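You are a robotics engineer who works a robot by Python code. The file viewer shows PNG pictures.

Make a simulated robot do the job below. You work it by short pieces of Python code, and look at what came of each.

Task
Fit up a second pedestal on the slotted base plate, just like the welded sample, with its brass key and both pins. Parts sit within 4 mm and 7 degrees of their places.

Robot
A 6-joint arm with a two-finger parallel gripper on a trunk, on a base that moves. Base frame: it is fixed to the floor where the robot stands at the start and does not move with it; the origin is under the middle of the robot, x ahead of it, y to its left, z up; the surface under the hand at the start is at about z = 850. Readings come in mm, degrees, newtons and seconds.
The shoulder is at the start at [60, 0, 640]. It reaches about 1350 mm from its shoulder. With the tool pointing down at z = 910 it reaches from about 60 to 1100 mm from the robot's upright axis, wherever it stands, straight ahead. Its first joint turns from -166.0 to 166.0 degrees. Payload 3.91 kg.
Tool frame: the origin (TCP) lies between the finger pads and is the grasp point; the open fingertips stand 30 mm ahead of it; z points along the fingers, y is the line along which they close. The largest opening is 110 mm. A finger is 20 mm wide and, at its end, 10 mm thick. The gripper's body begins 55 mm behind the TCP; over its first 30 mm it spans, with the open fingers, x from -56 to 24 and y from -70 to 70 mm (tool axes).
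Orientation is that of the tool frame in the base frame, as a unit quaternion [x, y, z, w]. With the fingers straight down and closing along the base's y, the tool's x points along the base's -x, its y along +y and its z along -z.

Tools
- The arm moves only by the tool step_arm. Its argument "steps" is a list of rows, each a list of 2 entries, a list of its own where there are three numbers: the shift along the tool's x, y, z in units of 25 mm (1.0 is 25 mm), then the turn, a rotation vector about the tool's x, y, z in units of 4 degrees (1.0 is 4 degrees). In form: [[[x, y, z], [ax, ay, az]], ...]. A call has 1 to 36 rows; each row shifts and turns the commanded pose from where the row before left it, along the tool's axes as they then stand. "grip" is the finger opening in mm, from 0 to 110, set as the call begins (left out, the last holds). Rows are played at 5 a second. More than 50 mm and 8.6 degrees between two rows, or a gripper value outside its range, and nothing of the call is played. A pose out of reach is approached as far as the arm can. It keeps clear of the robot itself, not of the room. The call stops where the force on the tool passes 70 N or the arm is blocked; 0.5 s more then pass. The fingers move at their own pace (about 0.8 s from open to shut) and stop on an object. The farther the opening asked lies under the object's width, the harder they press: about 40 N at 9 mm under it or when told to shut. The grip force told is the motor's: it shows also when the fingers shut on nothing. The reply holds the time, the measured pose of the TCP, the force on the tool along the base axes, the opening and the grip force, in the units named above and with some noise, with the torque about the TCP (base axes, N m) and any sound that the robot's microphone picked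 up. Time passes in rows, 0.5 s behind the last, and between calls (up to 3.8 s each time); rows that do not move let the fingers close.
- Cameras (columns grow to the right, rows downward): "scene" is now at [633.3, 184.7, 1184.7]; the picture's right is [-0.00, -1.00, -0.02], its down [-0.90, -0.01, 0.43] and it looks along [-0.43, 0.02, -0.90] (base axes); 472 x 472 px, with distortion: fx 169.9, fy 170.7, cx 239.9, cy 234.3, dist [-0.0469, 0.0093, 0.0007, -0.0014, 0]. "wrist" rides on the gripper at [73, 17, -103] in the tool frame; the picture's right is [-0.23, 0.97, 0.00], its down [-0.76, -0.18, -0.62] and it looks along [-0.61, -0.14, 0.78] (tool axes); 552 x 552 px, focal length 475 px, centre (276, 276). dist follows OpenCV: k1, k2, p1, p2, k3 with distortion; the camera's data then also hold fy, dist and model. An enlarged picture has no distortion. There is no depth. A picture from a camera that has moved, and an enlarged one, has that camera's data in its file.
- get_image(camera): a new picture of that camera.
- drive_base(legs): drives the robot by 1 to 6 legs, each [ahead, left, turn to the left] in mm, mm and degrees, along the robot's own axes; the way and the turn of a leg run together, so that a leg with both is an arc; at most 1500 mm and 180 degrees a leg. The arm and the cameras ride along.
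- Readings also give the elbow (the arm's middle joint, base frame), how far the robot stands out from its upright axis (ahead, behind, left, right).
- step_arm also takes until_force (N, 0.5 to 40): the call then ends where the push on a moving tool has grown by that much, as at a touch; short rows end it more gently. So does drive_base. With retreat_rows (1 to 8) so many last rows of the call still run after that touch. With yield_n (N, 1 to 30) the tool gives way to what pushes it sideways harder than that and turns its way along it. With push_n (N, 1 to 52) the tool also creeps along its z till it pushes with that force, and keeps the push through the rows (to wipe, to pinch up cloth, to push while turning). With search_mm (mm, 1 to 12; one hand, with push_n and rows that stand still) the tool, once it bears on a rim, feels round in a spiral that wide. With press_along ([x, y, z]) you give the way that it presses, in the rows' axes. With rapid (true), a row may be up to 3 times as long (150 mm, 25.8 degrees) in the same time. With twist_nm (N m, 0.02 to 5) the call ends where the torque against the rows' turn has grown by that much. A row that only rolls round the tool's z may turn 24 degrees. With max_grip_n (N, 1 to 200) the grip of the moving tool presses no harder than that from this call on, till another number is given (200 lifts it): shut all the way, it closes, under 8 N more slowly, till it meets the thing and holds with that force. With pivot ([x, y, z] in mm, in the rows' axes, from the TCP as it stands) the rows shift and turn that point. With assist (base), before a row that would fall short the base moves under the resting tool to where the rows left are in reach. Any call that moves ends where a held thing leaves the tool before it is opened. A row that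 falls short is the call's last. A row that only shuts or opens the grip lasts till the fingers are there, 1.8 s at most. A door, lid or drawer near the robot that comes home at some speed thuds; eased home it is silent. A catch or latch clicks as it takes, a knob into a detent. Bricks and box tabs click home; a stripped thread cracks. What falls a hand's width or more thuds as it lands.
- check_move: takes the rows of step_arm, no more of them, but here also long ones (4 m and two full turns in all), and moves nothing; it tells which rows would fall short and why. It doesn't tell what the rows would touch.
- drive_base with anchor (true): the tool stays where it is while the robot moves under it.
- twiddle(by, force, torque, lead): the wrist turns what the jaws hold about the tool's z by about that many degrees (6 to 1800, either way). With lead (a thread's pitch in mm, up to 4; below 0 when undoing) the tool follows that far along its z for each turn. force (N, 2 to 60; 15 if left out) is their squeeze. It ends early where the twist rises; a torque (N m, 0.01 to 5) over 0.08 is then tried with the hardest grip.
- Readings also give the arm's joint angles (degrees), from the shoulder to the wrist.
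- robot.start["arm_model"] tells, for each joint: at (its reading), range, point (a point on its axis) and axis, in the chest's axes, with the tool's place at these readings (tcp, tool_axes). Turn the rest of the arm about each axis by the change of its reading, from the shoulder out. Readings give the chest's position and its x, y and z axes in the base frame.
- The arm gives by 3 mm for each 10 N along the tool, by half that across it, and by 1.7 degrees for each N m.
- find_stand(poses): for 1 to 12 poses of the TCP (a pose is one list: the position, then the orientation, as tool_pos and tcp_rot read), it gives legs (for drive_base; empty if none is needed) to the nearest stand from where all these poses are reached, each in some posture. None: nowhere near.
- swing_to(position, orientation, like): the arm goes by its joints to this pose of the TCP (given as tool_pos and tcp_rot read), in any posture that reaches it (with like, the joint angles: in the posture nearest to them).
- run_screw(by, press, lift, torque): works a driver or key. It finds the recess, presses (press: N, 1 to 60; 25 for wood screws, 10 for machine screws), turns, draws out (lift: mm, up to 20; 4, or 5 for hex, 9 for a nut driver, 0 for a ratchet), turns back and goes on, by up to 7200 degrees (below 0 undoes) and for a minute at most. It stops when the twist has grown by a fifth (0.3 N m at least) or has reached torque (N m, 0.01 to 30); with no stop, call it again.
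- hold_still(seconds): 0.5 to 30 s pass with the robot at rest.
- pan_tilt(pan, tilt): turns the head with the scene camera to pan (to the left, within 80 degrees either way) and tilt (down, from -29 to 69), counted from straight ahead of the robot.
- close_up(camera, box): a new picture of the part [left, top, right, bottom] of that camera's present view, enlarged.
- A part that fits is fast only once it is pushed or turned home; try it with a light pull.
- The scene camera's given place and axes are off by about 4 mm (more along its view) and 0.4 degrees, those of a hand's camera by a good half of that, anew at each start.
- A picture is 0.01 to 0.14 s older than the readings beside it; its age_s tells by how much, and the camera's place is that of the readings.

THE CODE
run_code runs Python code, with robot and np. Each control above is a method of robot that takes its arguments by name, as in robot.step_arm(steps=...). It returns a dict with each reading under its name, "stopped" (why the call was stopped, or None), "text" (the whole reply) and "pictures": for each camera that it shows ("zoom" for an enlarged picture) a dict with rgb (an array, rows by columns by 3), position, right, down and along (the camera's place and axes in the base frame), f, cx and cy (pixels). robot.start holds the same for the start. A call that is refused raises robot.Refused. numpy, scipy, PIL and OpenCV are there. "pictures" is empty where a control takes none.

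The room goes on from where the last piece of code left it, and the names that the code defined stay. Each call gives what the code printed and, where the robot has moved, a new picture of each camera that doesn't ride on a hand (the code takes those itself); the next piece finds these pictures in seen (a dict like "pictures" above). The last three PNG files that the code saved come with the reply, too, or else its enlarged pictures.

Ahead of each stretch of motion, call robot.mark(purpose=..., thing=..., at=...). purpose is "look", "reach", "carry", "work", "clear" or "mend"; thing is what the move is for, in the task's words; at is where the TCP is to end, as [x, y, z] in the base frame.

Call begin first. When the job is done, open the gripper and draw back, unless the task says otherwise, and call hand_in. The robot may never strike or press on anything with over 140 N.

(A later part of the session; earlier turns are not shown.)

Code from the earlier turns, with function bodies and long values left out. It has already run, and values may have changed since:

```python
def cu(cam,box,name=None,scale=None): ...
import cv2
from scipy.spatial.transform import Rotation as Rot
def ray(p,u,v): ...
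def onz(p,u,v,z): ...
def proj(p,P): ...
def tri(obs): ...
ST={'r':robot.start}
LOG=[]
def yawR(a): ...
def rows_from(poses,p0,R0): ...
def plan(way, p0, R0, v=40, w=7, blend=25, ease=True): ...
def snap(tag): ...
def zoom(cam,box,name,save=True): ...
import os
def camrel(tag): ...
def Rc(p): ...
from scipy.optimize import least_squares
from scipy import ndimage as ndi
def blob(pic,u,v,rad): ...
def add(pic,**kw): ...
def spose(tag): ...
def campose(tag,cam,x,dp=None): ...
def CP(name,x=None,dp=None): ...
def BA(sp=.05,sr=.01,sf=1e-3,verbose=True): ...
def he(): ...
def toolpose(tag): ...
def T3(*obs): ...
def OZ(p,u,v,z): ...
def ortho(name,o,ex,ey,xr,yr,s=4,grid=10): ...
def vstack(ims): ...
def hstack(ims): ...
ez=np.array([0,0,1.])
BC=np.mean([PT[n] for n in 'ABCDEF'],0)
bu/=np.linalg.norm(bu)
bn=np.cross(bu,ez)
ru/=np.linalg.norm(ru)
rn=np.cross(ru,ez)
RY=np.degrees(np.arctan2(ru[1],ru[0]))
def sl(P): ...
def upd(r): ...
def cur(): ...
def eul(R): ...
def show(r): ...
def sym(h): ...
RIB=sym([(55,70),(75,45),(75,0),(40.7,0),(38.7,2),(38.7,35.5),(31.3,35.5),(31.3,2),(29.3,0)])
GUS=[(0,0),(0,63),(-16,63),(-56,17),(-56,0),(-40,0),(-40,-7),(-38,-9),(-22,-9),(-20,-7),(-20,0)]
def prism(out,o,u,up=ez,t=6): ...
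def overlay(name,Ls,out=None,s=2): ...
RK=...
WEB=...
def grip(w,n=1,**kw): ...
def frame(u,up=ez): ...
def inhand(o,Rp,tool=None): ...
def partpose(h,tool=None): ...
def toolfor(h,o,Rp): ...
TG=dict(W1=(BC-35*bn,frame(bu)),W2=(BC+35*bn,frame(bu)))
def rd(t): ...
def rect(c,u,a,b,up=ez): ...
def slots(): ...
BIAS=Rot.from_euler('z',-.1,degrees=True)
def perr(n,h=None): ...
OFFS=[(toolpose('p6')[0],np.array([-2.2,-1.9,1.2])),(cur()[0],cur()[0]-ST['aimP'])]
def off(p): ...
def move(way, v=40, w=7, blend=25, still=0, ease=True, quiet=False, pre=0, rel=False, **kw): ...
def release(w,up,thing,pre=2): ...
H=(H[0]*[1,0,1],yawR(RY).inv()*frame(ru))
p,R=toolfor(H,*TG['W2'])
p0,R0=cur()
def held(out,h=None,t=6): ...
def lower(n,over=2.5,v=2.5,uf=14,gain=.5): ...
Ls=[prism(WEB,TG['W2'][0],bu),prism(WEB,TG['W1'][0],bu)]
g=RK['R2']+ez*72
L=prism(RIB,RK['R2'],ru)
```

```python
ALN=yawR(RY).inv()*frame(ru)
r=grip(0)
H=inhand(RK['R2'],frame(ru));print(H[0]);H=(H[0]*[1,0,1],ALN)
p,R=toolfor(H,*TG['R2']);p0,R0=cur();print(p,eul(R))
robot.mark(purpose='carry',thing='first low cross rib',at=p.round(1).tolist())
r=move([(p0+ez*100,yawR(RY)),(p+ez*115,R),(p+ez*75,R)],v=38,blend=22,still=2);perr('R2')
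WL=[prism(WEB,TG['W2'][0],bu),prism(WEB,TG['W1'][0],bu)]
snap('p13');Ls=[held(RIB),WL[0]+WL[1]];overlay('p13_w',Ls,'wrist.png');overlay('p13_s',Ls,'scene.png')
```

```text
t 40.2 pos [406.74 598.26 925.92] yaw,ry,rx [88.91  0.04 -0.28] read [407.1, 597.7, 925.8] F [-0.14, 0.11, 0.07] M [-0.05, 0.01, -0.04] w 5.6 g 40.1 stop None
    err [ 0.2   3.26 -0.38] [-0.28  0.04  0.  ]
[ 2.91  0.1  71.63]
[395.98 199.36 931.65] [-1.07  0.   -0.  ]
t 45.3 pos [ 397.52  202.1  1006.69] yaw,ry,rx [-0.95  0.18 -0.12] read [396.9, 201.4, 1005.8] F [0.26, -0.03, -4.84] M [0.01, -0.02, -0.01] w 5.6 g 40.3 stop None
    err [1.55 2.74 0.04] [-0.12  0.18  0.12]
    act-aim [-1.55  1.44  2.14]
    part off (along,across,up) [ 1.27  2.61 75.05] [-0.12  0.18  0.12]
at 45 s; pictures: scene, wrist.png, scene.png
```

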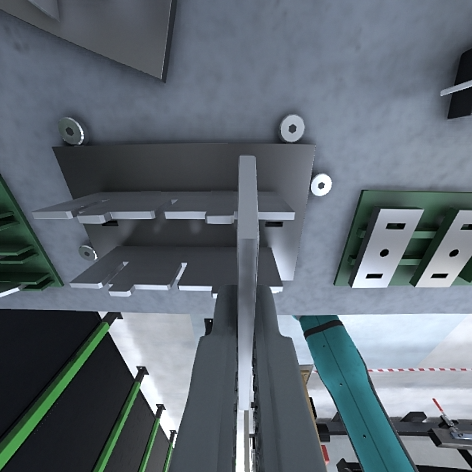

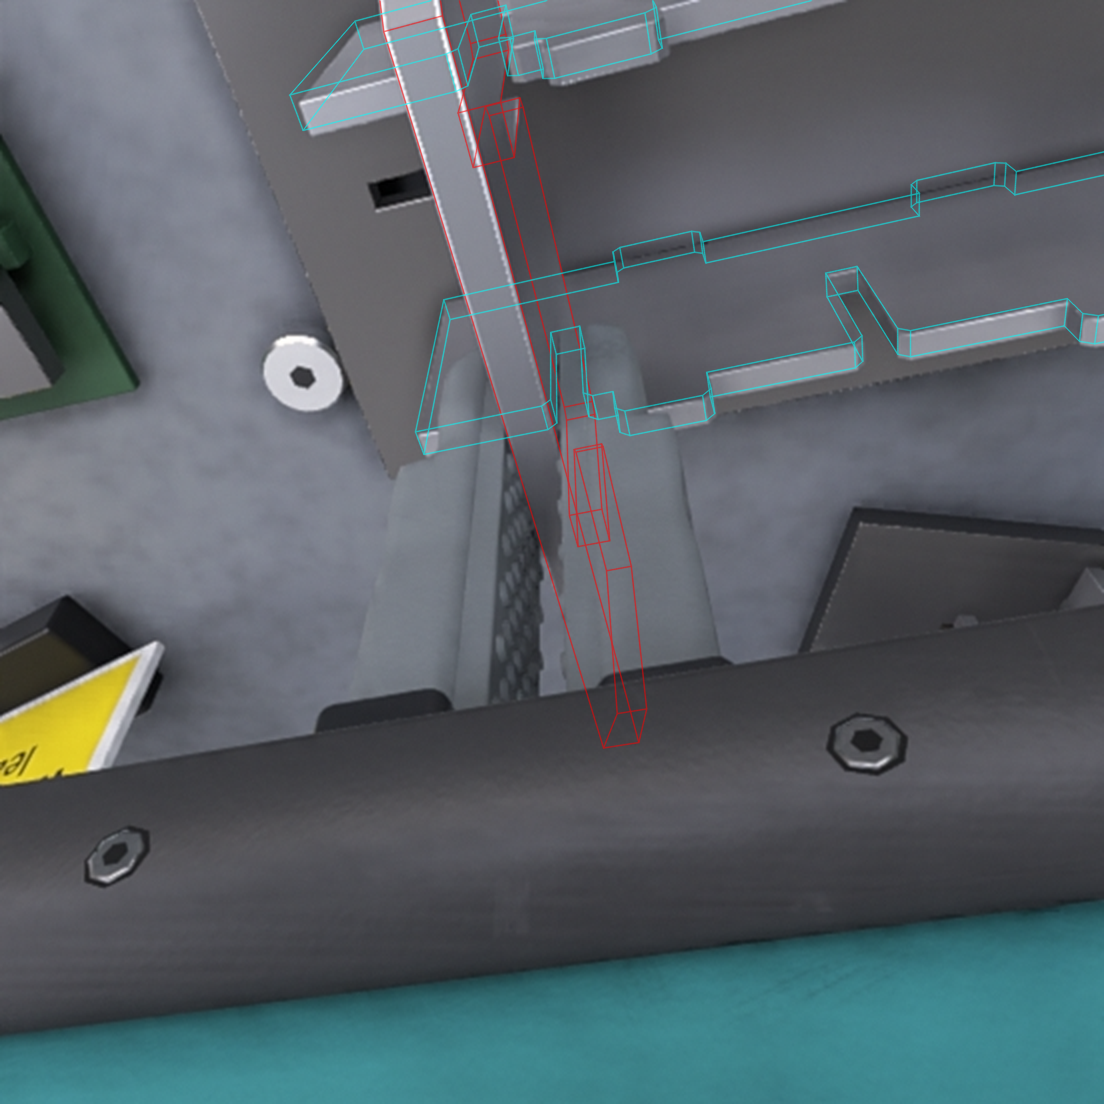

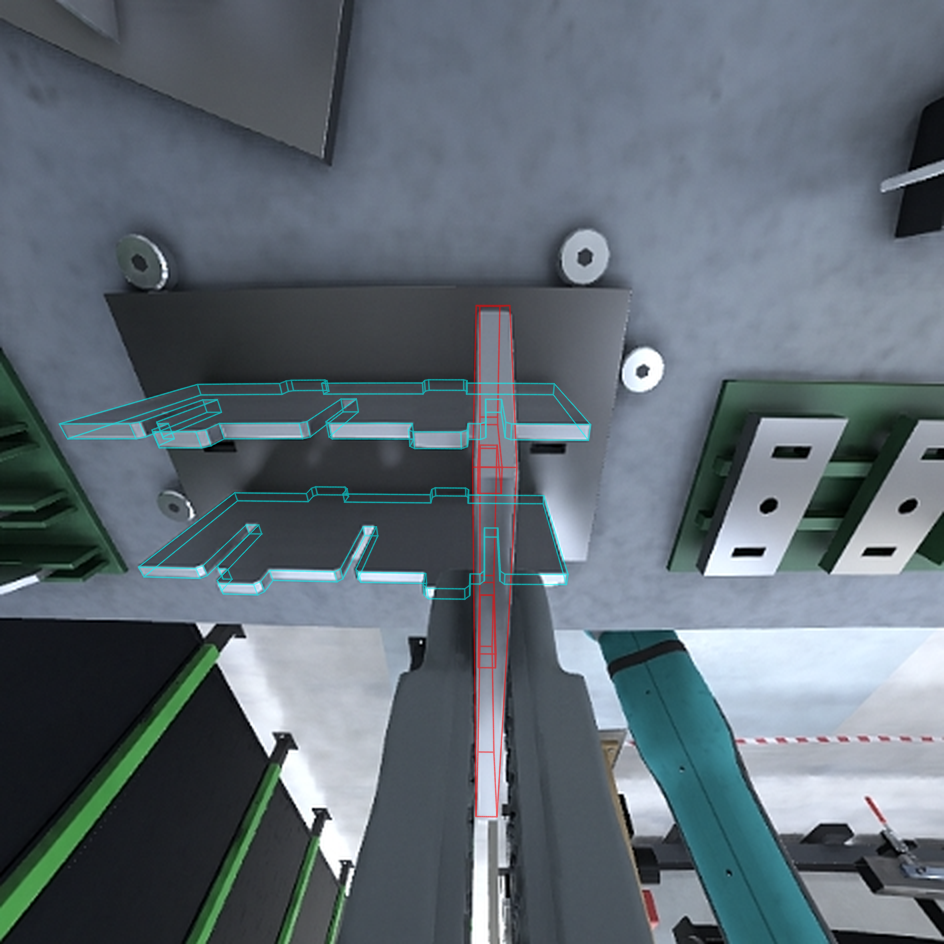

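```python
class Solid:
    def __init__(s,out,o,R,t=6):
        s.out=np.array(out,float);s.o=np.array(o,float);s.R=R;s.t=t;s.lo=s.out.min(0)-1
        sz=((s.out.max(0)+1-s.lo)*10).astype(int);m=np.zeros((sz[1],sz[0]),np.uint8);cv2.fillPoly(m,[np.round((s.out-s.lo)*10).astype(np.int32)],1);s.m=cv2.erode(m,np.ones((5,5),np.uint8))
    def blocks(s,C,P):
        c=s.R.inv().apply(C-s.o);p=s.R.inv().apply(P-s.o);d=c-p;h=s.t/2-.15
        dy=np.where(np.abs(d[:,1])<1e-6,1e-6,d[:,1]);t1=(-h-p[:,1])/dy;t2=(h-p[:,1])/dy;a=np.clip(np.minimum(t1,t2),0,1);b=np.clip(np.maximum(t1,t2),0,1)
        T=a[:,None]+(b-a)[:,None]*np.linspace(0,1,60)**1.5;X=((p[:,0,None]+T*d[:,0,None]-s.lo[0])*10).astype(int);Z=((p[:,2,None]+T*d[:,2,None]-s.lo[1])*10).astype(int)
        ok=(X>=0)&(X<s.m.shape[1])&(Z>=0)&(Z<s.m.shape[0]);return (b>a)&((s.m[Z.clip(0,s.m.shape[0]-1),X.clip(0,s.m.shape[1]-1)]>0)&ok).any(1)
    def lines(s): return prism(s.out,s.o,s.R.apply([1,0,0]),s.R.apply([0,0,1]),s.t)
def handsolids(tag,w):
    p,R=toolpose(tag)
    return [Solid([(-11,31),(11,31),(11,-55),(-11,-55)],p+R.apply([0,sg*(w/2+8),0]),R,18) for sg in(1,-1)]+[Solid([(-56,-53),(26,-53),(26,-95),(-56,-95)],p,R,150)]
def fit(S,pics,occ=(),prior=(2,2,2,1.5,1.5,1.5),rng=(2.0,1.0,.6),lines=None,zmin=-99):
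    Ls=lines if lines is not None else prism(S.out,np.zeros(3),np.array([1.,0,0]),ez,S.t);P=[];D=[]
    for a,b in Ls:
        l=np.linalg.norm(b-a)
        if l<2.5: continue
        n=int(min(max(l/1.,3),14))
        for s in np.linspace(1,l-1,n):
            q=a+(b-a)*s/l
            if q[2]>zmin: P.append(q);D.append((b-a)/l)
    P=np.array(P);D=np.array(D);x=np.zeros(6)
    def W(x,P): return S.o+S.R.apply(x[:3]+Rot.from_rotvec(x[3:],degrees=True).apply(P))
    Q=[CP(n) for n in pics];G=[ndi.gaussian_filter(np.sqrt(q['rgb'].astype(float)),(.8,.8,0)) for q in Q]
    for rg in rng:
        dat=[]
        for q,g in zip(Q,G):
            Pw=W(x,P);P0=W(np.zeros(6),P);dep=(Pw-q['position'])@q['along'];uv=proj(q,Pw);N=g.shape[0]
            vis=(dep>10)&(uv>6).all(1)&(uv<N-6).all(1)
            for o in [S]+list(occ): vis&=~o.blocks(q['position'],P0)
            if vis.sum()==0: continue
            uv=uv[vis];tg=proj(q,W(x,P[vis]+D[vis]*.3))-uv;tg/=np.linalg.norm(tg,axis=1)[:,None];nr=tg[:,::-1]*[1,-1]
            ppm=q['f']/dep[vis];s=np.linspace(-1,1,41)[None]*np.maximum(rg*ppm,1.5)[:,None]
            def smp(ds): return np.stack([ndi.map_coordinates(g[...,c],[uv[:,1,None]+(s+ds)*nr[:,1,None]-.5,uv[:,0,None]+(s+ds)*nr[:,0,None]-.5],order=1,mode='nearest') for c in range(3)],-1)
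            gr=np.linalg.norm(smp(.7)-smp(-.7),axis=-1);i=gr.argmax(1);k_=np.arange(len(i));ok=(i>0)&(i<40)&(gr[k_,i]>.5)
            dat.append((q,P[vis][ok],(uv+s[k_,i][:,None]*nr)[ok],nr[ok],np.hypot(.5,.2*ppm[ok])))
        f=lambda x:np.concatenate([((proj(q,W(x,p))-m)*n).sum(1)/sg for q,p,m,n,sg in dat if len(p)]+[x/np.array(prior)])
        o=least_squares(f,x,loss='cauchy');x=o.x
    sd=np.sqrt(np.diag(np.linalg.pinv(o.jac.T@o.jac)));print('    fit',x,'sd',sd,'n',len(o.fun),'med',np.round(np.median(np.abs(o.fun)),2))
    return Solid(S.out,S.o+S.R.apply(x[:3]),S.R*Rot.from_rotvec(x[3:],degrees=True),S.t)
for n,b in dict(a=[20,180,150,310],b=[120,185,240,305],c=[190,185,310,305],d=[200,140,300,240],e=[200,340,300,440],f=[345,190,460,305]).items(): zoom('scene',b,'p13_'+n,False)
zoom('wrist',[130,0,370,240],'p13_g',False);zoom('wrist',[330,0,552,222],'p13_h',False)
SW={n:Solid(WEB,*TG[n]) for n in['W1','W2']};SR=Solid(RIB,*partpose(H));hs=handsolids('p13',6)
for n in SW:
    oc=hs+[SR]+[SW[m] for m in SW if m!=n]
    fit(SW[n],['p13_g','p13_h'],oc,prior=(2,1,.05,2,.05,1),zmin=3)
    SW[n]=fit(SW[n],['p13_a','p13_b','p13_c'],oc,prior=(2,1,.05,2,.05,1),zmin=3)
SR=fit(SR,['p13_d','p13_e','p13_g'],hs)
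for n in 'cgb':overlay('p13_'+n,[SR.lines(),SW['W1'].lines(),SW['W2'].lines(),slots()])
```

```text
fit [ 1.01 -1.15 -0.01  0.12 -0.01  0.11] sd [0.07 0.18 0.05 0.12 0.05 0.06] n 169 med 0.28
    fit [ 0.65 -0.27 -0.36  0.16  0.17  0.07] sd [0.07 0.11 0.07 0.09 0.05 0.05] n 460 med 0.5
    fit [ 0.18 -0.66 -0.02  0.11  0.01  0.04] sd [0.06 0.14 0.06 0.12 0.05 0.06] n 237 med 0.27
    fit [ 0.04  0.11 -0.55  0.16 -0.05 -0.01] sd [0.07 0.08 0.07 0.07 0.05 0.02] n 587 med 0.44
    fit [-0.92  0.16  0.58  0.2  -0.15 -0.18] sd [0.09 0.09 0.08 0.1  0.07 0.04] n 129 med 0.4
at 45 s; pictures: p13_c.png, p13_g.png, p13_b.png
```

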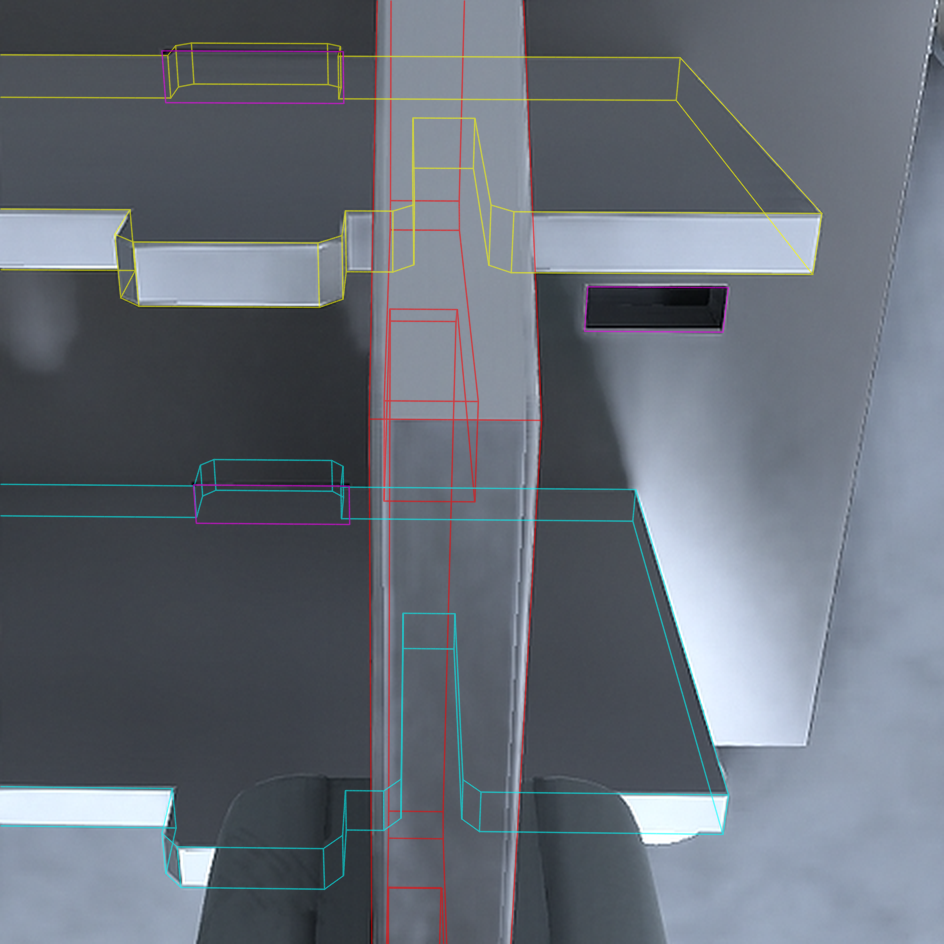

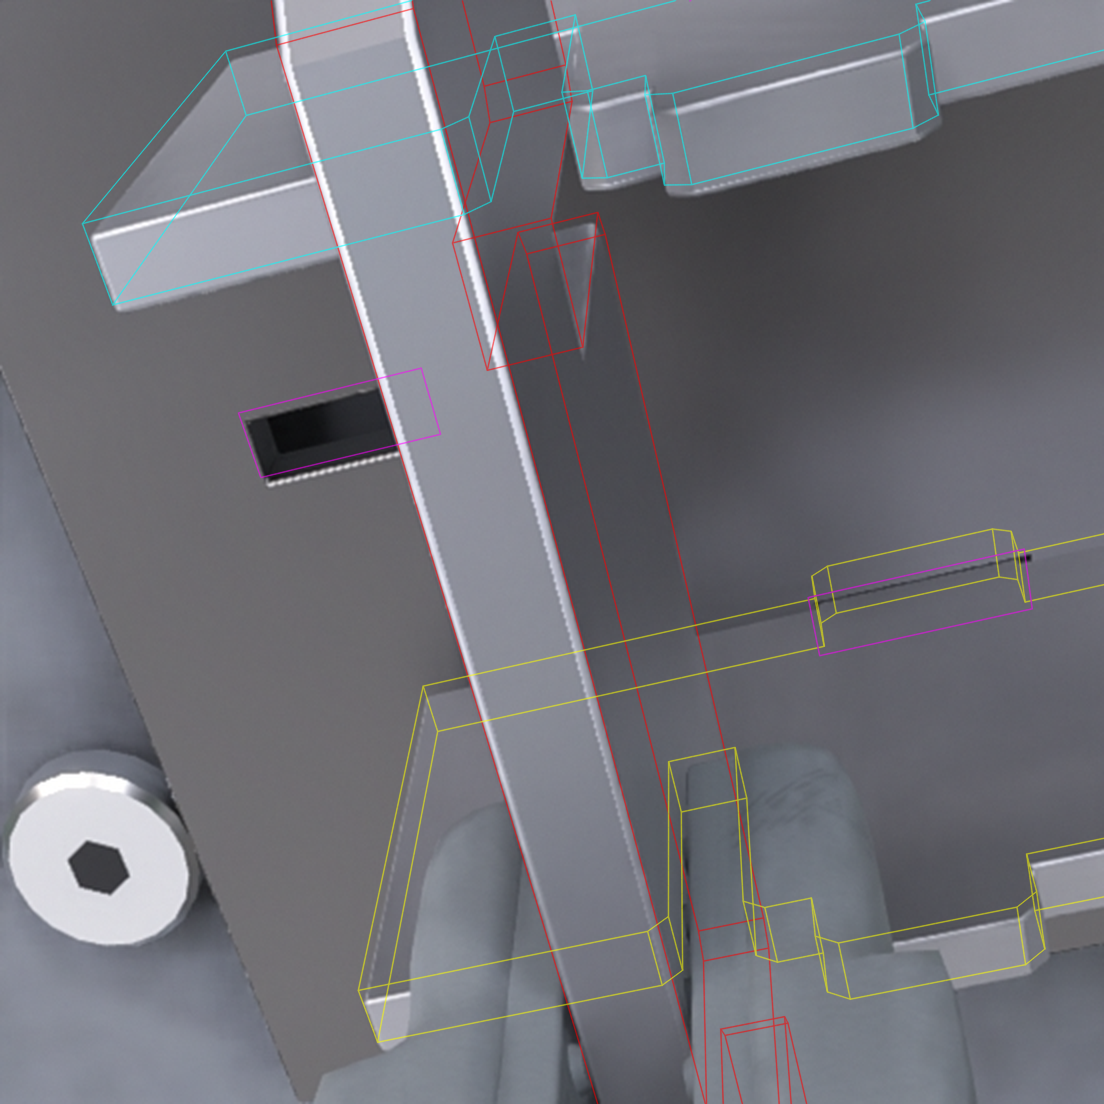

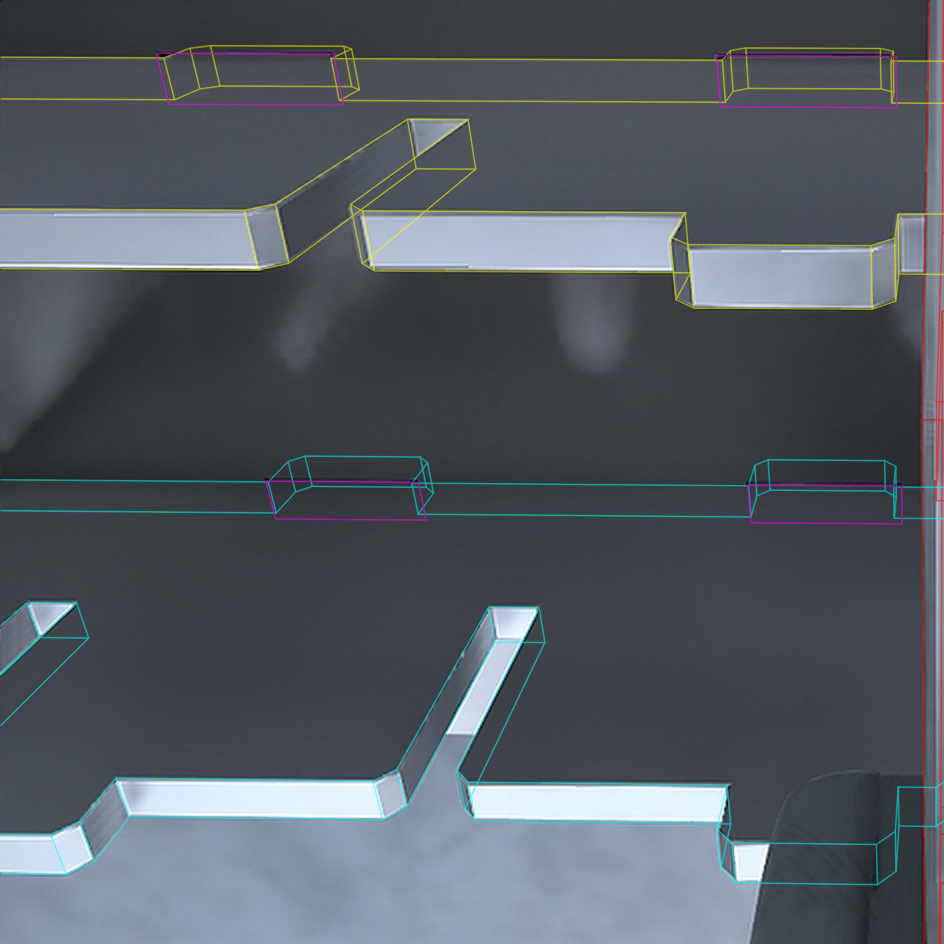

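```python
H=((H[0]+inhand(SR.o,SR.R)[0])/2,H[1])
for n in ['R1','R2','T']: TG[n]=(TG[n][0]+bu*.3,TG[n][1])
def lower(n,over=2.5,v=5,uf=16,gain=.8,first=3):
    c=cur()[0];o,_=partpose(H);d=(TG[n][0]-o);d[:2]*=gain
    Rk=BIAS.inv()*ST['aimR'];t=c+d-ez*over
    zs=[c[2]-first/2,c[2]-first];z=zs[-1];k_=0
    while z>t[2]+1e-6:
        st=2.5 if (k_<2 or z-t[2]<9) else v;z=max(t[2],z-st);zs.append(z);k_+=1
    poses=[(np.r_[t[:2] if i else c[:2]+d[:2]*.7,z],ST['aimR']) for i,z in enumerate(zs)]
    r=upd(robot.step_arm(steps=rows_from(poses,c,ST['aimR'])+[[[0,0,0],[0,0,0]]]*2,until_force=uf))
    ST['cmd']=(t,Rk);ST['aimP']=ST['aimP']+t-c;show(r);print('    act-aim',cur()[0]-ST['aimP'])
    if r['stopped']: ST['aimP']=cur()[0]-off(cur()[0])
    return perr(n)
e=lower('R2')
snap('p14');Ls=[prism(RIB,TG['R2'][0],bn),WL[0]+WL[1]];overlay('p14_w',Ls,'wrist.png');overlay('p14_s',Ls,'scene.png')
```

```text
t 49.7 pos [396.85 199.11 930.95] yaw,ry,rx [-1.13  0.14  0.04] read [396.0, 197.4, 929.9] F [0.49, 1.35, 2.1] M [-0.03, -0.43, -0.01] w 5.6 g 40.4 stop None
    err [ 0.01 -1.09  2.1 ] [ 0.04  0.14 -0.06]
    act-aim [-1.54  0.35  4.24]
    part off (along,across,up) [ 0.23 -0.4  -0.4 ] [ 0.04  0.14 -0.06]
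at 50 s; pictures: scene, wrist.png, scene.png
```

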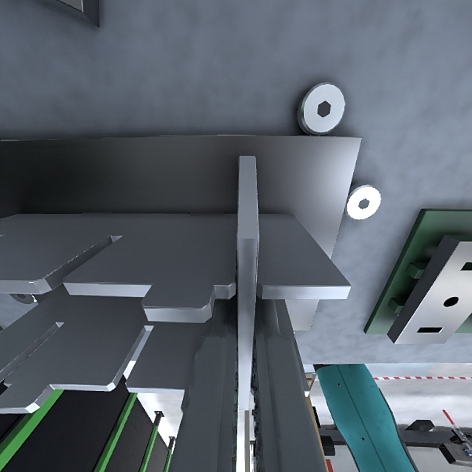

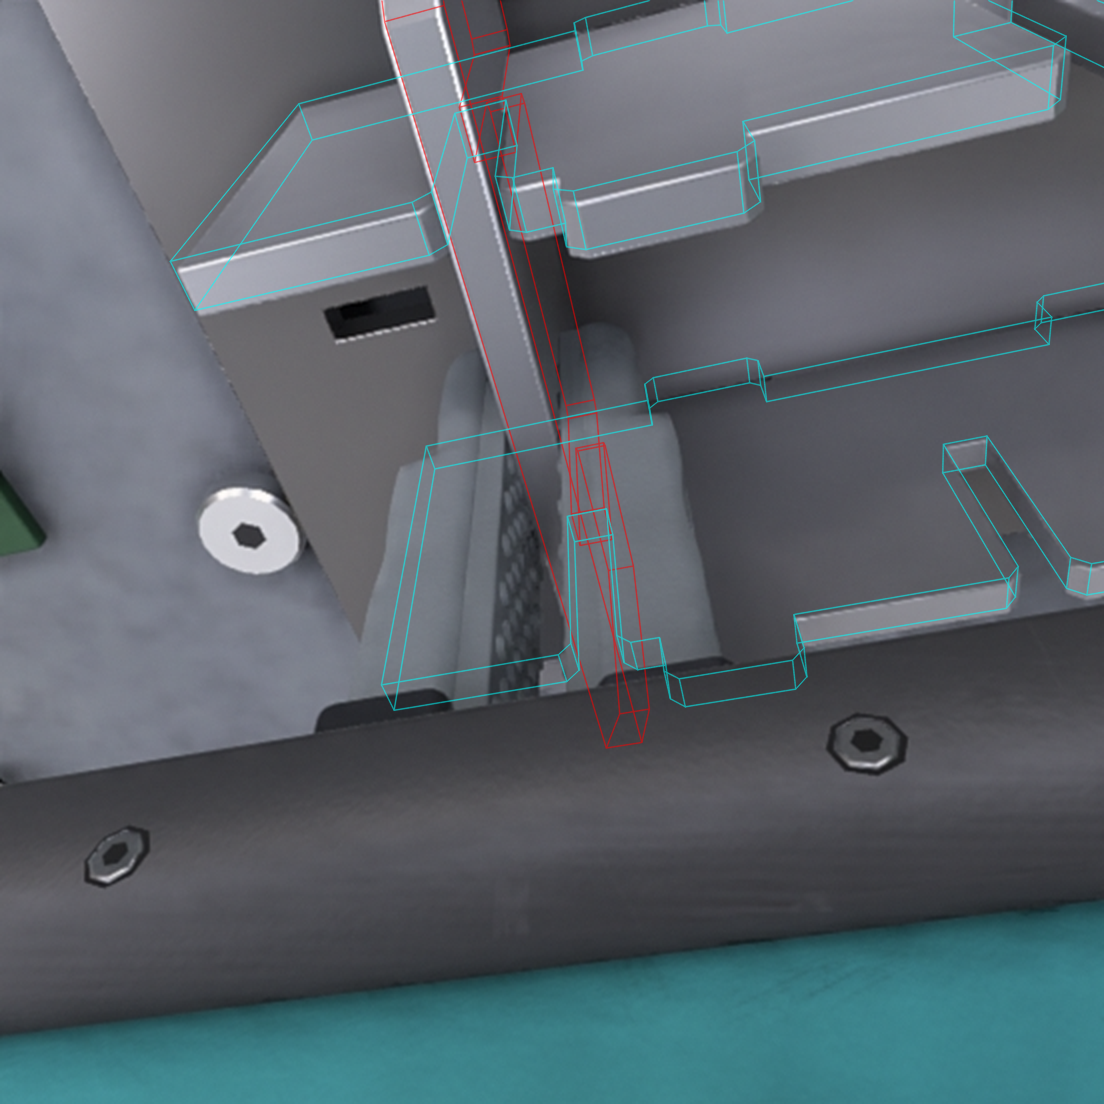

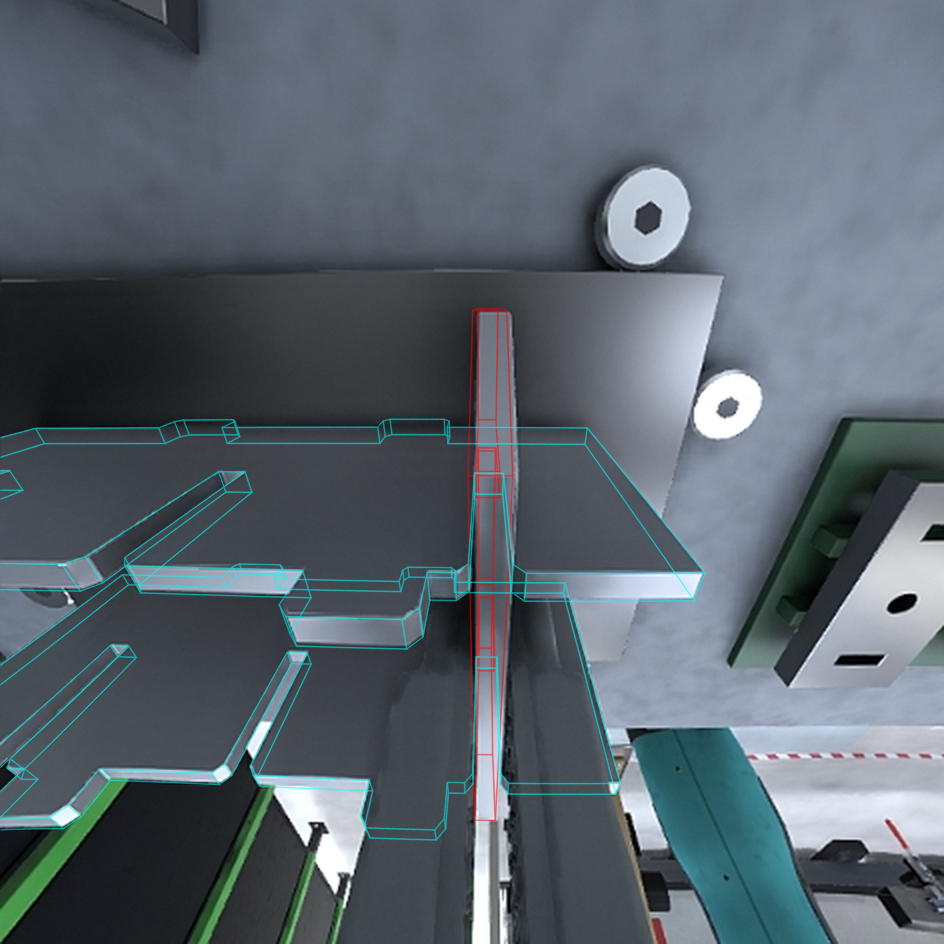

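```python
def sync(): ST['aimP']=cur()[0]-off(cur()[0])
r=release(24,55,'first low cross rib')
OFFS[0]=(OFFS[0][0],OFFS[1][1]+[1.3,1.3,-.7]);sync()
g=RK['R1']+ez*72
robot.mark(purpose='reach',thing='second low cross rib',at=g.round(1).tolist())
r=move([(g+ez*68,yawR(RY)),(g,yawR(RY))],v=38,blend=30,still=1)
snap('p15');L=prism(RIB,RK['R1'],ru);overlay('p15_w',[L],'wrist.png');overlay('p15_s',[L,prism(GUS,RK['G1'],ru),prism(GUS,RK['G2'],ru)],'scene.png')
```

```text
t 52.5 pos [398.76 198.23 985.12] yaw,ry,rx [-1.1   0.12 -0.03] read [397.7, 197.4, 984.9] F [-0.7, -0.6, -0.2] M [-0.03, 0.01, -0.01] w 23.8 g 0.1 stop None
    err [ 3.47  0.76 -0.83] [-0.03  0.12 -0.03]
    act-aim [ 0.37 -0.54  1.26]
t 57.0 pos [351.19 593.2  926.54] yaw,ry,rx [88.77 -0.13 -0.22] read [351.9, 591.6, 925.8] F [0.8, 0.6, 0.8] M [-0.05, 0.01, 0.01] w 23.8 g 0.0 stop None
    err [-7.26 -2.72  0.24] [-0.22 -0.13 -0.14]
    act-aim [-9.07 -2.73  1.65]
at 57 s; pictures: scene, wrist.png, scene.png
```

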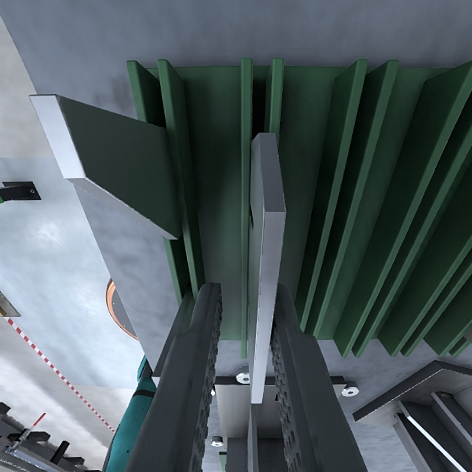

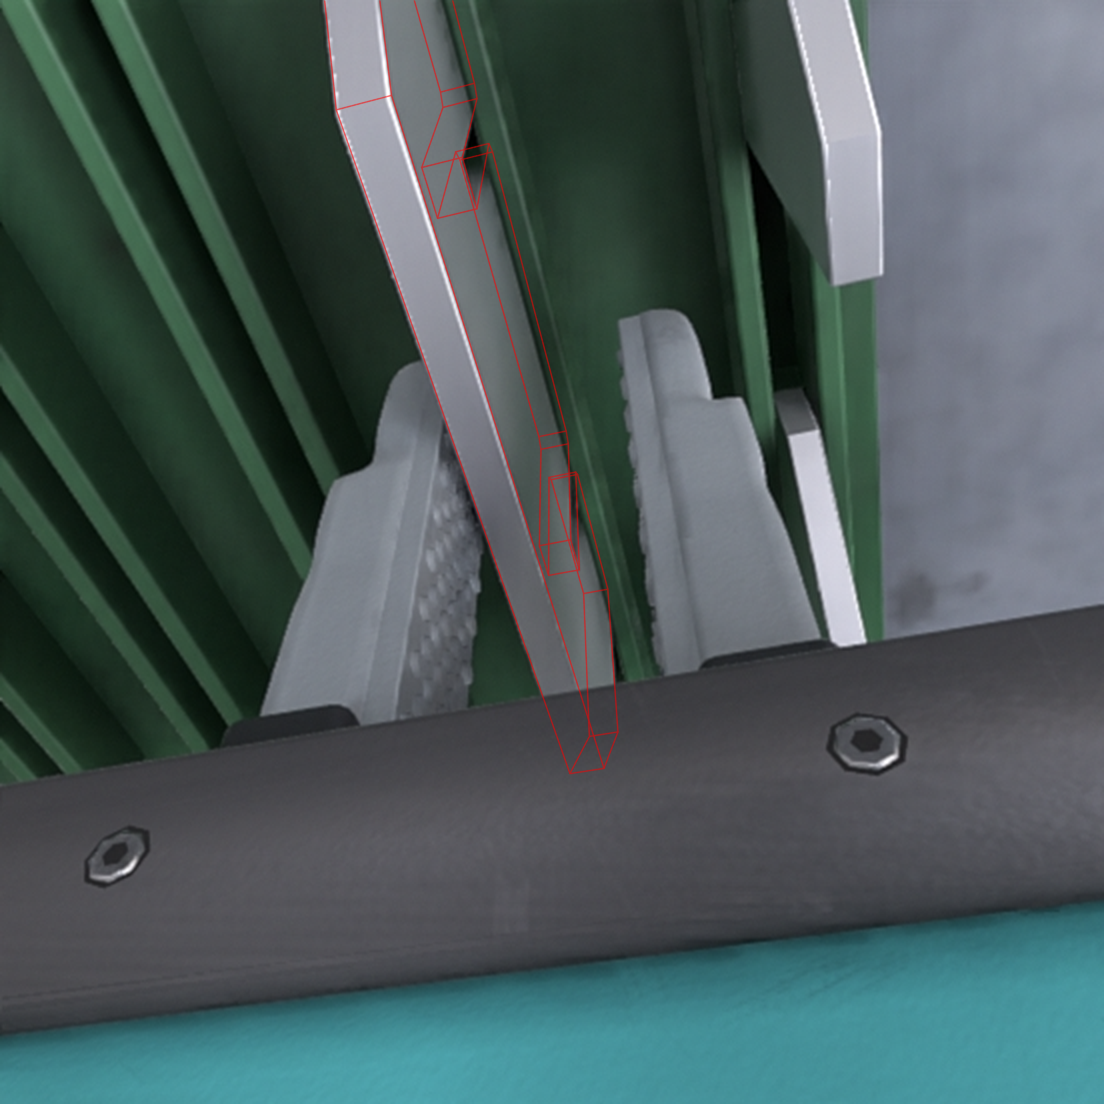

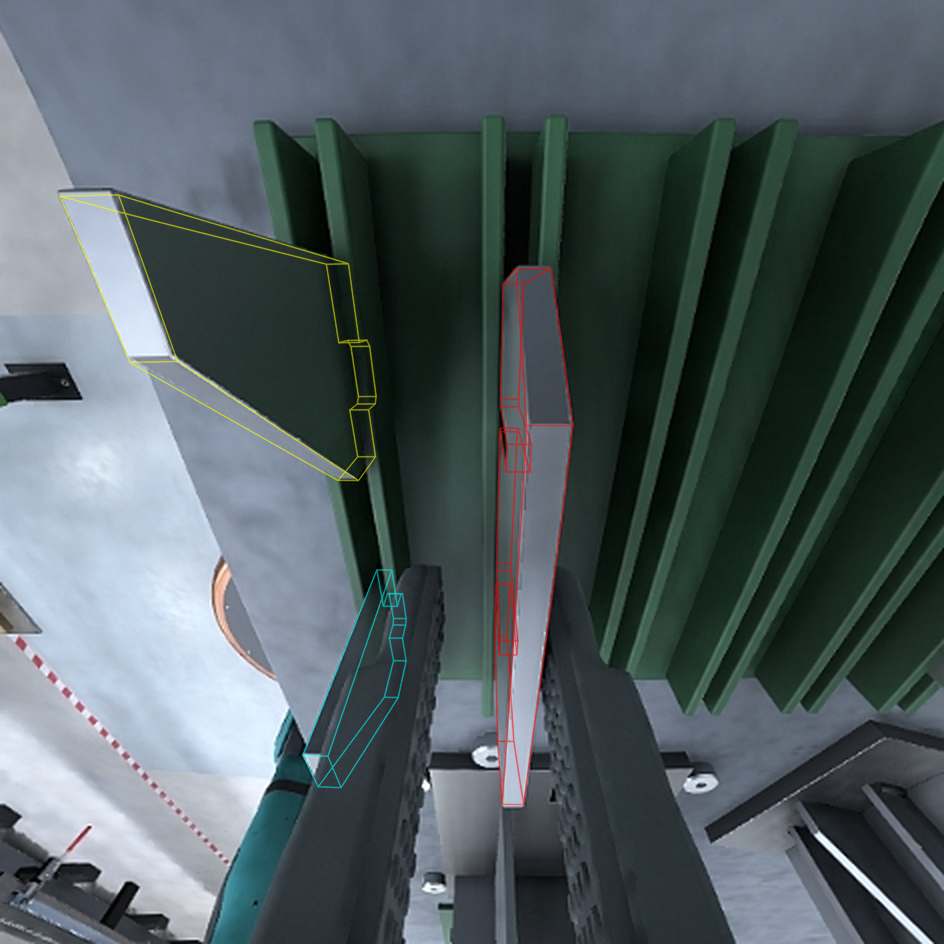

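```python
r=upd(robot.hold_still(seconds=0.5));print(r['t'],cur()[0],eul(cur()[1]))
for l in LOG[-10:]: print(l['t'],l['tool_pos'],l['joint angles'],l['chest position'],l['chest axes'][0][1],l['chest axes'][2],l['robot x, y, heading'])
```

```text
57.5 [351.17 593.19 926.37] [88.77 -0.12 -0.24]
31.5 [430.7, 264.6, 956.1] [-35.7, -13.3, 0.0, 114.9, -0.1, 78.4, -53.1] [60.7, 0.1, 638.8] 0.0 [0.002, 0.0007, 1.0] [2.7, 1.0, -0.1]
33.4 [429.7, 264.6, 942.7] [-35.6, -13.0, 0.0, 116.2, 0.1, 77.1, -53.3] [60.6, -0.0, 638.9] 0.0001 [0.0017, 0.0006, 1.0] [2.7, 1.0, -0.1]
36.2 [428.6, 264.3, 982.6] [-35.7, -13.6, 0.0, 112.4, -0.2, 81.2, -53.1] [60.6, -0.0, 638.9] 0.0 [0.0017, 0.0006, 1.0] [2.7, 1.0, -0.1]
39.2 [407.2, 597.8, 925.6] [-59.9, 9.7, 0.0, 93.8, -0.2, 76.5, -28.9] [60.4, 1.6, 638.8] 0.0001 [0.0024, 0.0025, 1.0] [2.7, 1.0, -0.1]
40.2 [407.1, 597.7, 925.8] [-59.9, 9.7, 0.0, 93.8, -0.1, 76.5, -29.0] [60.4, 1.7, 638.8] 0.0 [0.0024, 0.0026, 1.0] [2.7, 1.0, -0.1]
45.3 [396.9, 201.4, 1005.8] [-30.9, -19.9, 0.0, 114.8, 0.0, 85.2, 31.9] [61.3, 0.0, 639.3] 0.0 [0.0015, 0.0003, 1.0] [2.7, 1.0, -0.1]
49.7 [396.0, 197.4, 929.9] [-30.5, -19.5, 0.0, 122.5, 0.1, 77.1, 31.6] [61.2, 0.0, 639.3] 0.0 [0.0012, 0.0003, 1.0] [2.7, 1.0, -0.1]
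52.5 [397.7, 197.4, 984.9] [-30.3, -19.9, 0.0, 117.1, 0.0, 82.8, 31.4] [61.2, -0.1, 639.3] 0.0 [0.0013, 0.0002, 1.0] [2.7, 1.0, -0.1]
57.0 [351.9, 591.6, 925.8] [-63.9, 6.8, 0.0, 97.4, -0.2, 75.7, -24.8] [60.9, 1.7, 639.1] 0.0 [0.0021, 0.0023, 1.0] [2.7, 1.0, -0.1]
57.5 [352.0, 591.6, 925.7] [-63.9, 6.8, 0.0, 97.4, -0.2, 75.8, -24.8] [60.9, 1.7, 639.1] 0.0 [0.0021, 0.0024, 1.0] [2.7, 1.0, -0.1]
at 58 s; pictures: scene
```

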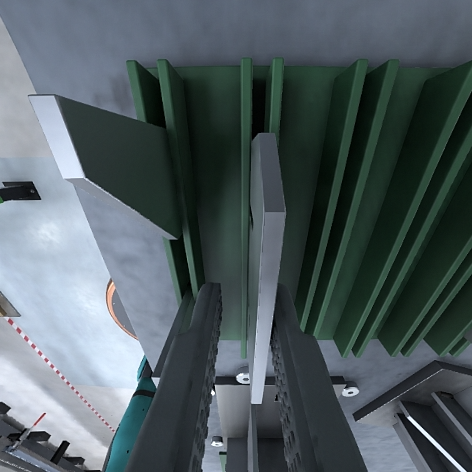

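```python
sync()
r=move([(g,yawR(RY))],v=8,rel=True)
if abs((cur()[0]-g)@rn)<1.5:
    r=grip(0)
    H=inhand(RK['R1'],frame(ru));print(H[0]);H=(H[0]*[1,0,1],ALN)
    p,R=toolfor(H,*TG['R1']);p0,R0=cur();print(p,eul(R));sync()
    robot.mark(purpose='carry',thing='second low cross rib',at=p.round(1).tolist())
    r=move([(p0+ez*100,yawR(RY)),(p+ez*115,R),(p+ez*85,R)],v=38,blend=22,still=2);perr('R1')
    snap('p16');Ls=[held(RIB),WL[0]+WL[1],prism(RIB,TG['R2'][0],bn)];overlay('p16_w',Ls,'wrist.png');overlay('p16_s',Ls,'scene.png')
```

```text
t 58.5 pos [359.96 596.78 926.08] yaw,ry,rx [88.77 -0.09 -0.26] read [361.8, 596.2, 925.7] F [0.2, 0.2, -0.6] M [0.03, 0.02, 0.0] w 23.8 g 0.0 stop None
    err [ 1.52  0.86 -0.22] [-0.26 -0.09 -0.14]
    act-aim [-0.3   0.84  1.19]
t 59.3 pos [359.56 597.45 925.94] yaw,ry,rx [88.86  0.07 -0.3 ] read [359.0, 597.5, 925.8] F [-0.8, -0.75, 0.34] M [-0.22, 0.05, 0.04] w 6.0 g 39.9 stop None
    err [ 1.11  1.53 -0.36] [-0.3   0.07 -0.05]
[ 1.18  1.   71.65]
[396.71 331.67 931.67] [-1.07  0.   -0.  ]
t 63.4 pos [ 401.3   332.52 1015.98] yaw,ry,rx [-1.24 -0.09  0.17] read [400.4, 330.6, 1016.6] F [0.4, 0.39, -5.2] M [0.02, 0.01, 0.02] w 6.0 g 40.3 stop None
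    err [ 4.58  0.85 -0.69] [ 0.17 -0.09 -0.17]
    act-aim [ 1.5  -0.44  1.41]
    part off (along,across,up) [ 4.68  1.14 84.31] [ 0.17 -0.09 -0.17]
at 63 s; pictures: scene, wrist.png, scene.png
```

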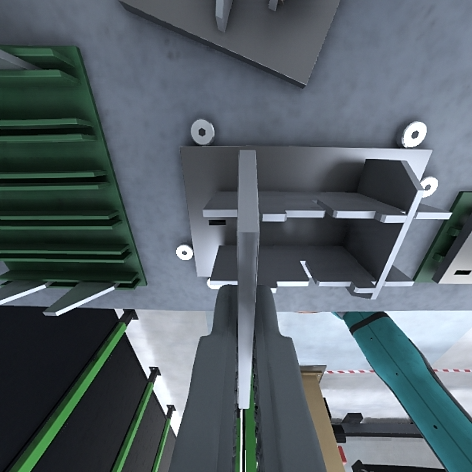

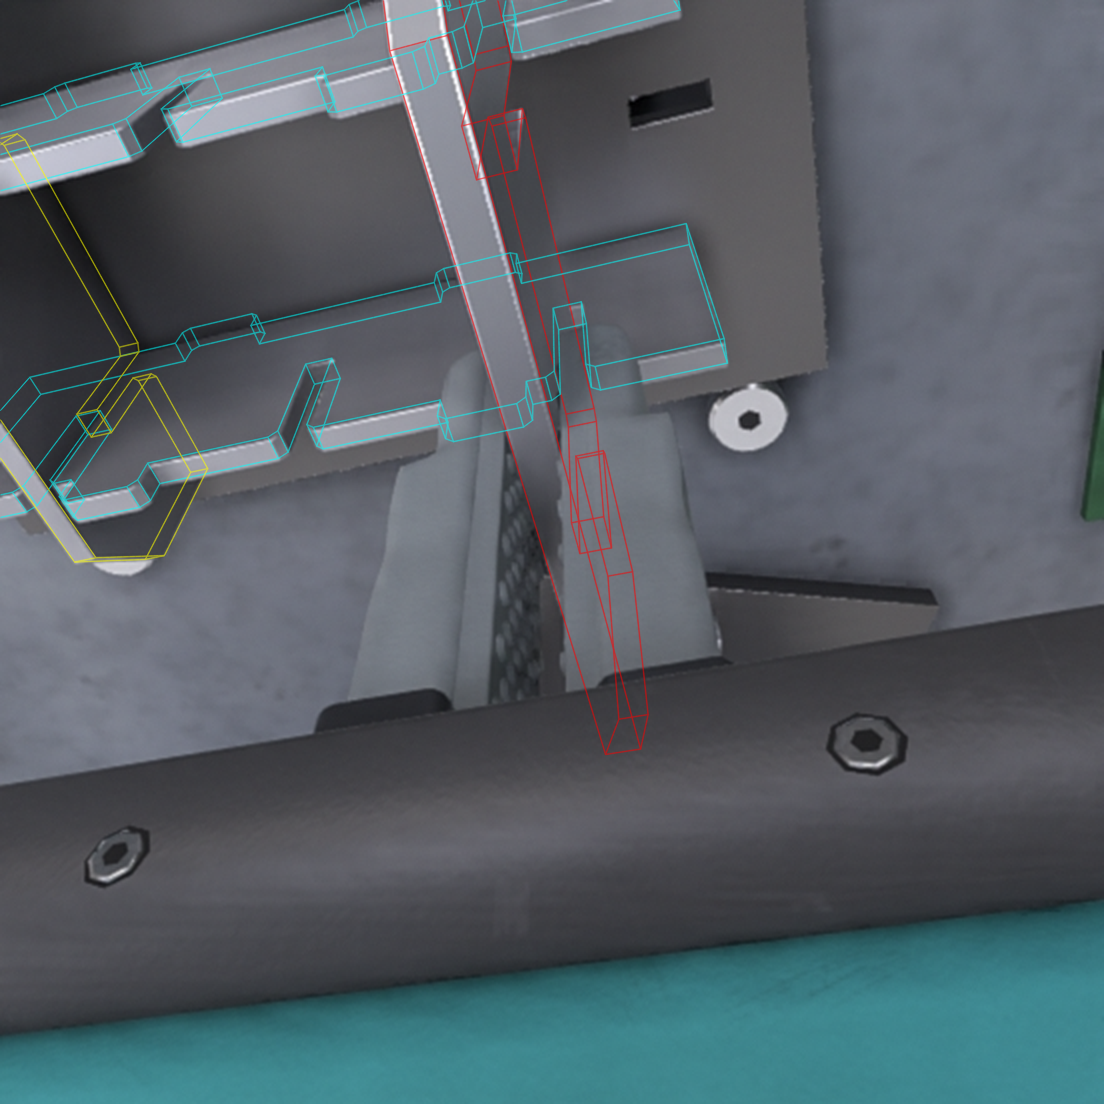

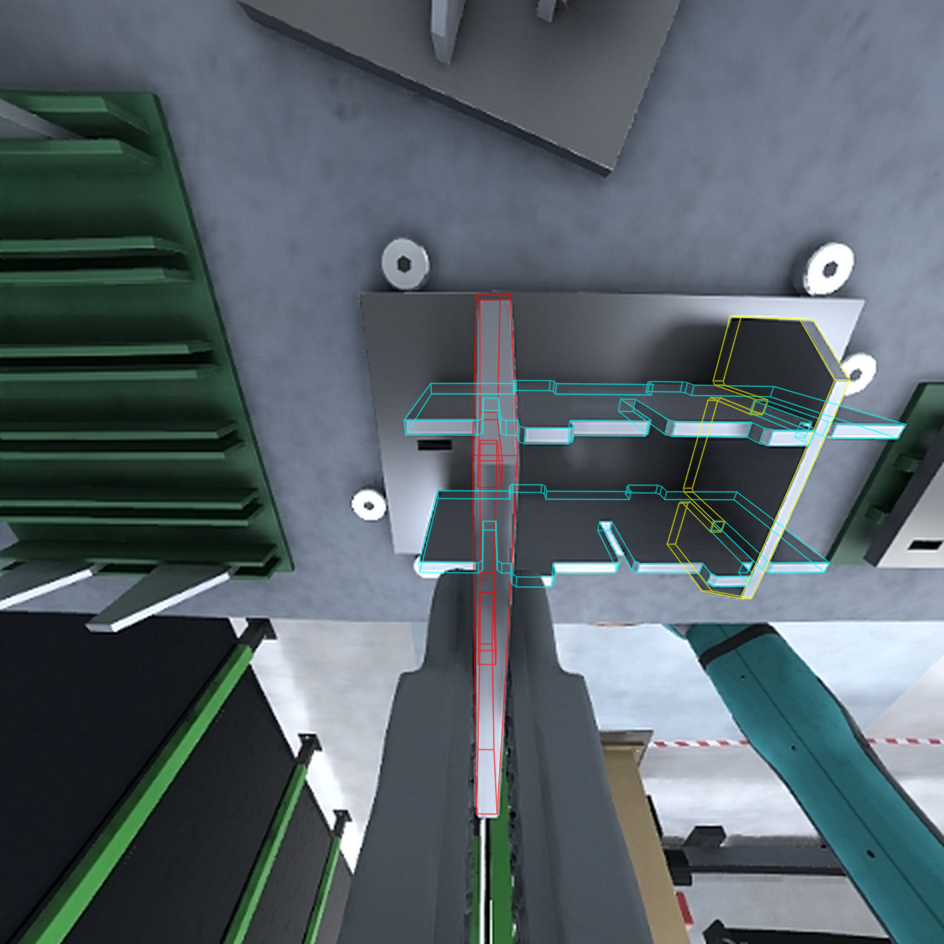

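```python
def fithand(tag,out,boxes=None,w=6,t=6,**kw):
    boxes=boxes or [('scene',[200,140,300,240]),('scene',[200,340,300,440]),('wrist',[150,0,370,220])]
    ns=[]
    for i,(c,b) in enumerate(boxes): zoom(c,b,f'{tag}_h{i}',False);ns.append(f'{tag}_h{i}')
    S=fit(Solid(out,*partpose(H),t),ns,handsolids(tag,w),**kw);return inhand(S.o,S.R),S
h,S=fithand('p16',RIB);print(h[0],H[0]);H=(.4*H[0]+.6*h[0],H[1])
def hover(n,up,shrink=.7,v=8):
    p,R=toolfor(H,*TG[n]);c=cur()[0];d=TG[n][0]-partpose(H)[0];m=np.linalg.norm(d[:2]);d[:2]*=max(.5,1-shrink/max(m,1e-6))
    r=move([(c+d+ez*up,R)],v=v,rel=True);return perr(n)
e=hover('R1',73)
if np.abs(e[:2]).max()<2: e=lower('R1',gain=.55,first=2)
snap('p17');Ls=[prism(RIB,TG['R1'][0],bn),WL[0]+WL[1]];overlay('p17_w',Ls,'wrist.png');overlay('p17_s',Ls,'scene.png')
```

```text
fit [-0.23  0.05  0.82  0.11 -0.41 -0.11] sd [0.1  0.07 0.08 0.08 0.07 0.04] n 118 med 0.3
[ 1.41  0.05 70.83] [ 1.18  0.   71.65]
t 64.6 pos [ 396.5   332.46 1005.27] yaw,ry,rx [-1.19 -0.09  0.16] read [395.8, 331.6, 1004.7] F [-0.4, -0.1, -4.0] M [-0.02, 0.03, -0.01] w 6.0 g 39.8 stop None
    err [-0.92  0.87  1.1 ] [ 0.16 -0.09 -0.12]
    act-aim [0.58 0.42 2.5 ]
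    part off (along,across,up) [-0.25  1.02 74.1 ] [ 0.17 -0.09 -0.12]
t 68.9 pos [398.2  332.6  930.93] yaw,ry,rx [-1.15  0.21 -0.  ] read [398.4, 331.6, 930.1] F [0.17, -2.81, 1.31] M [-0.04, 0.35, 0.09] w 6.0 g 40.3 stop None
    err [1.58 0.71 2.25] [-0.    0.21 -0.08]
    act-aim [2.15 1.13 4.76]
    part off (along,across,up) [ 1.07  0.98 -0.24] [-0.01  0.21 -0.08]
at 69 s; pictures: scene, wrist.png, scene.png
```

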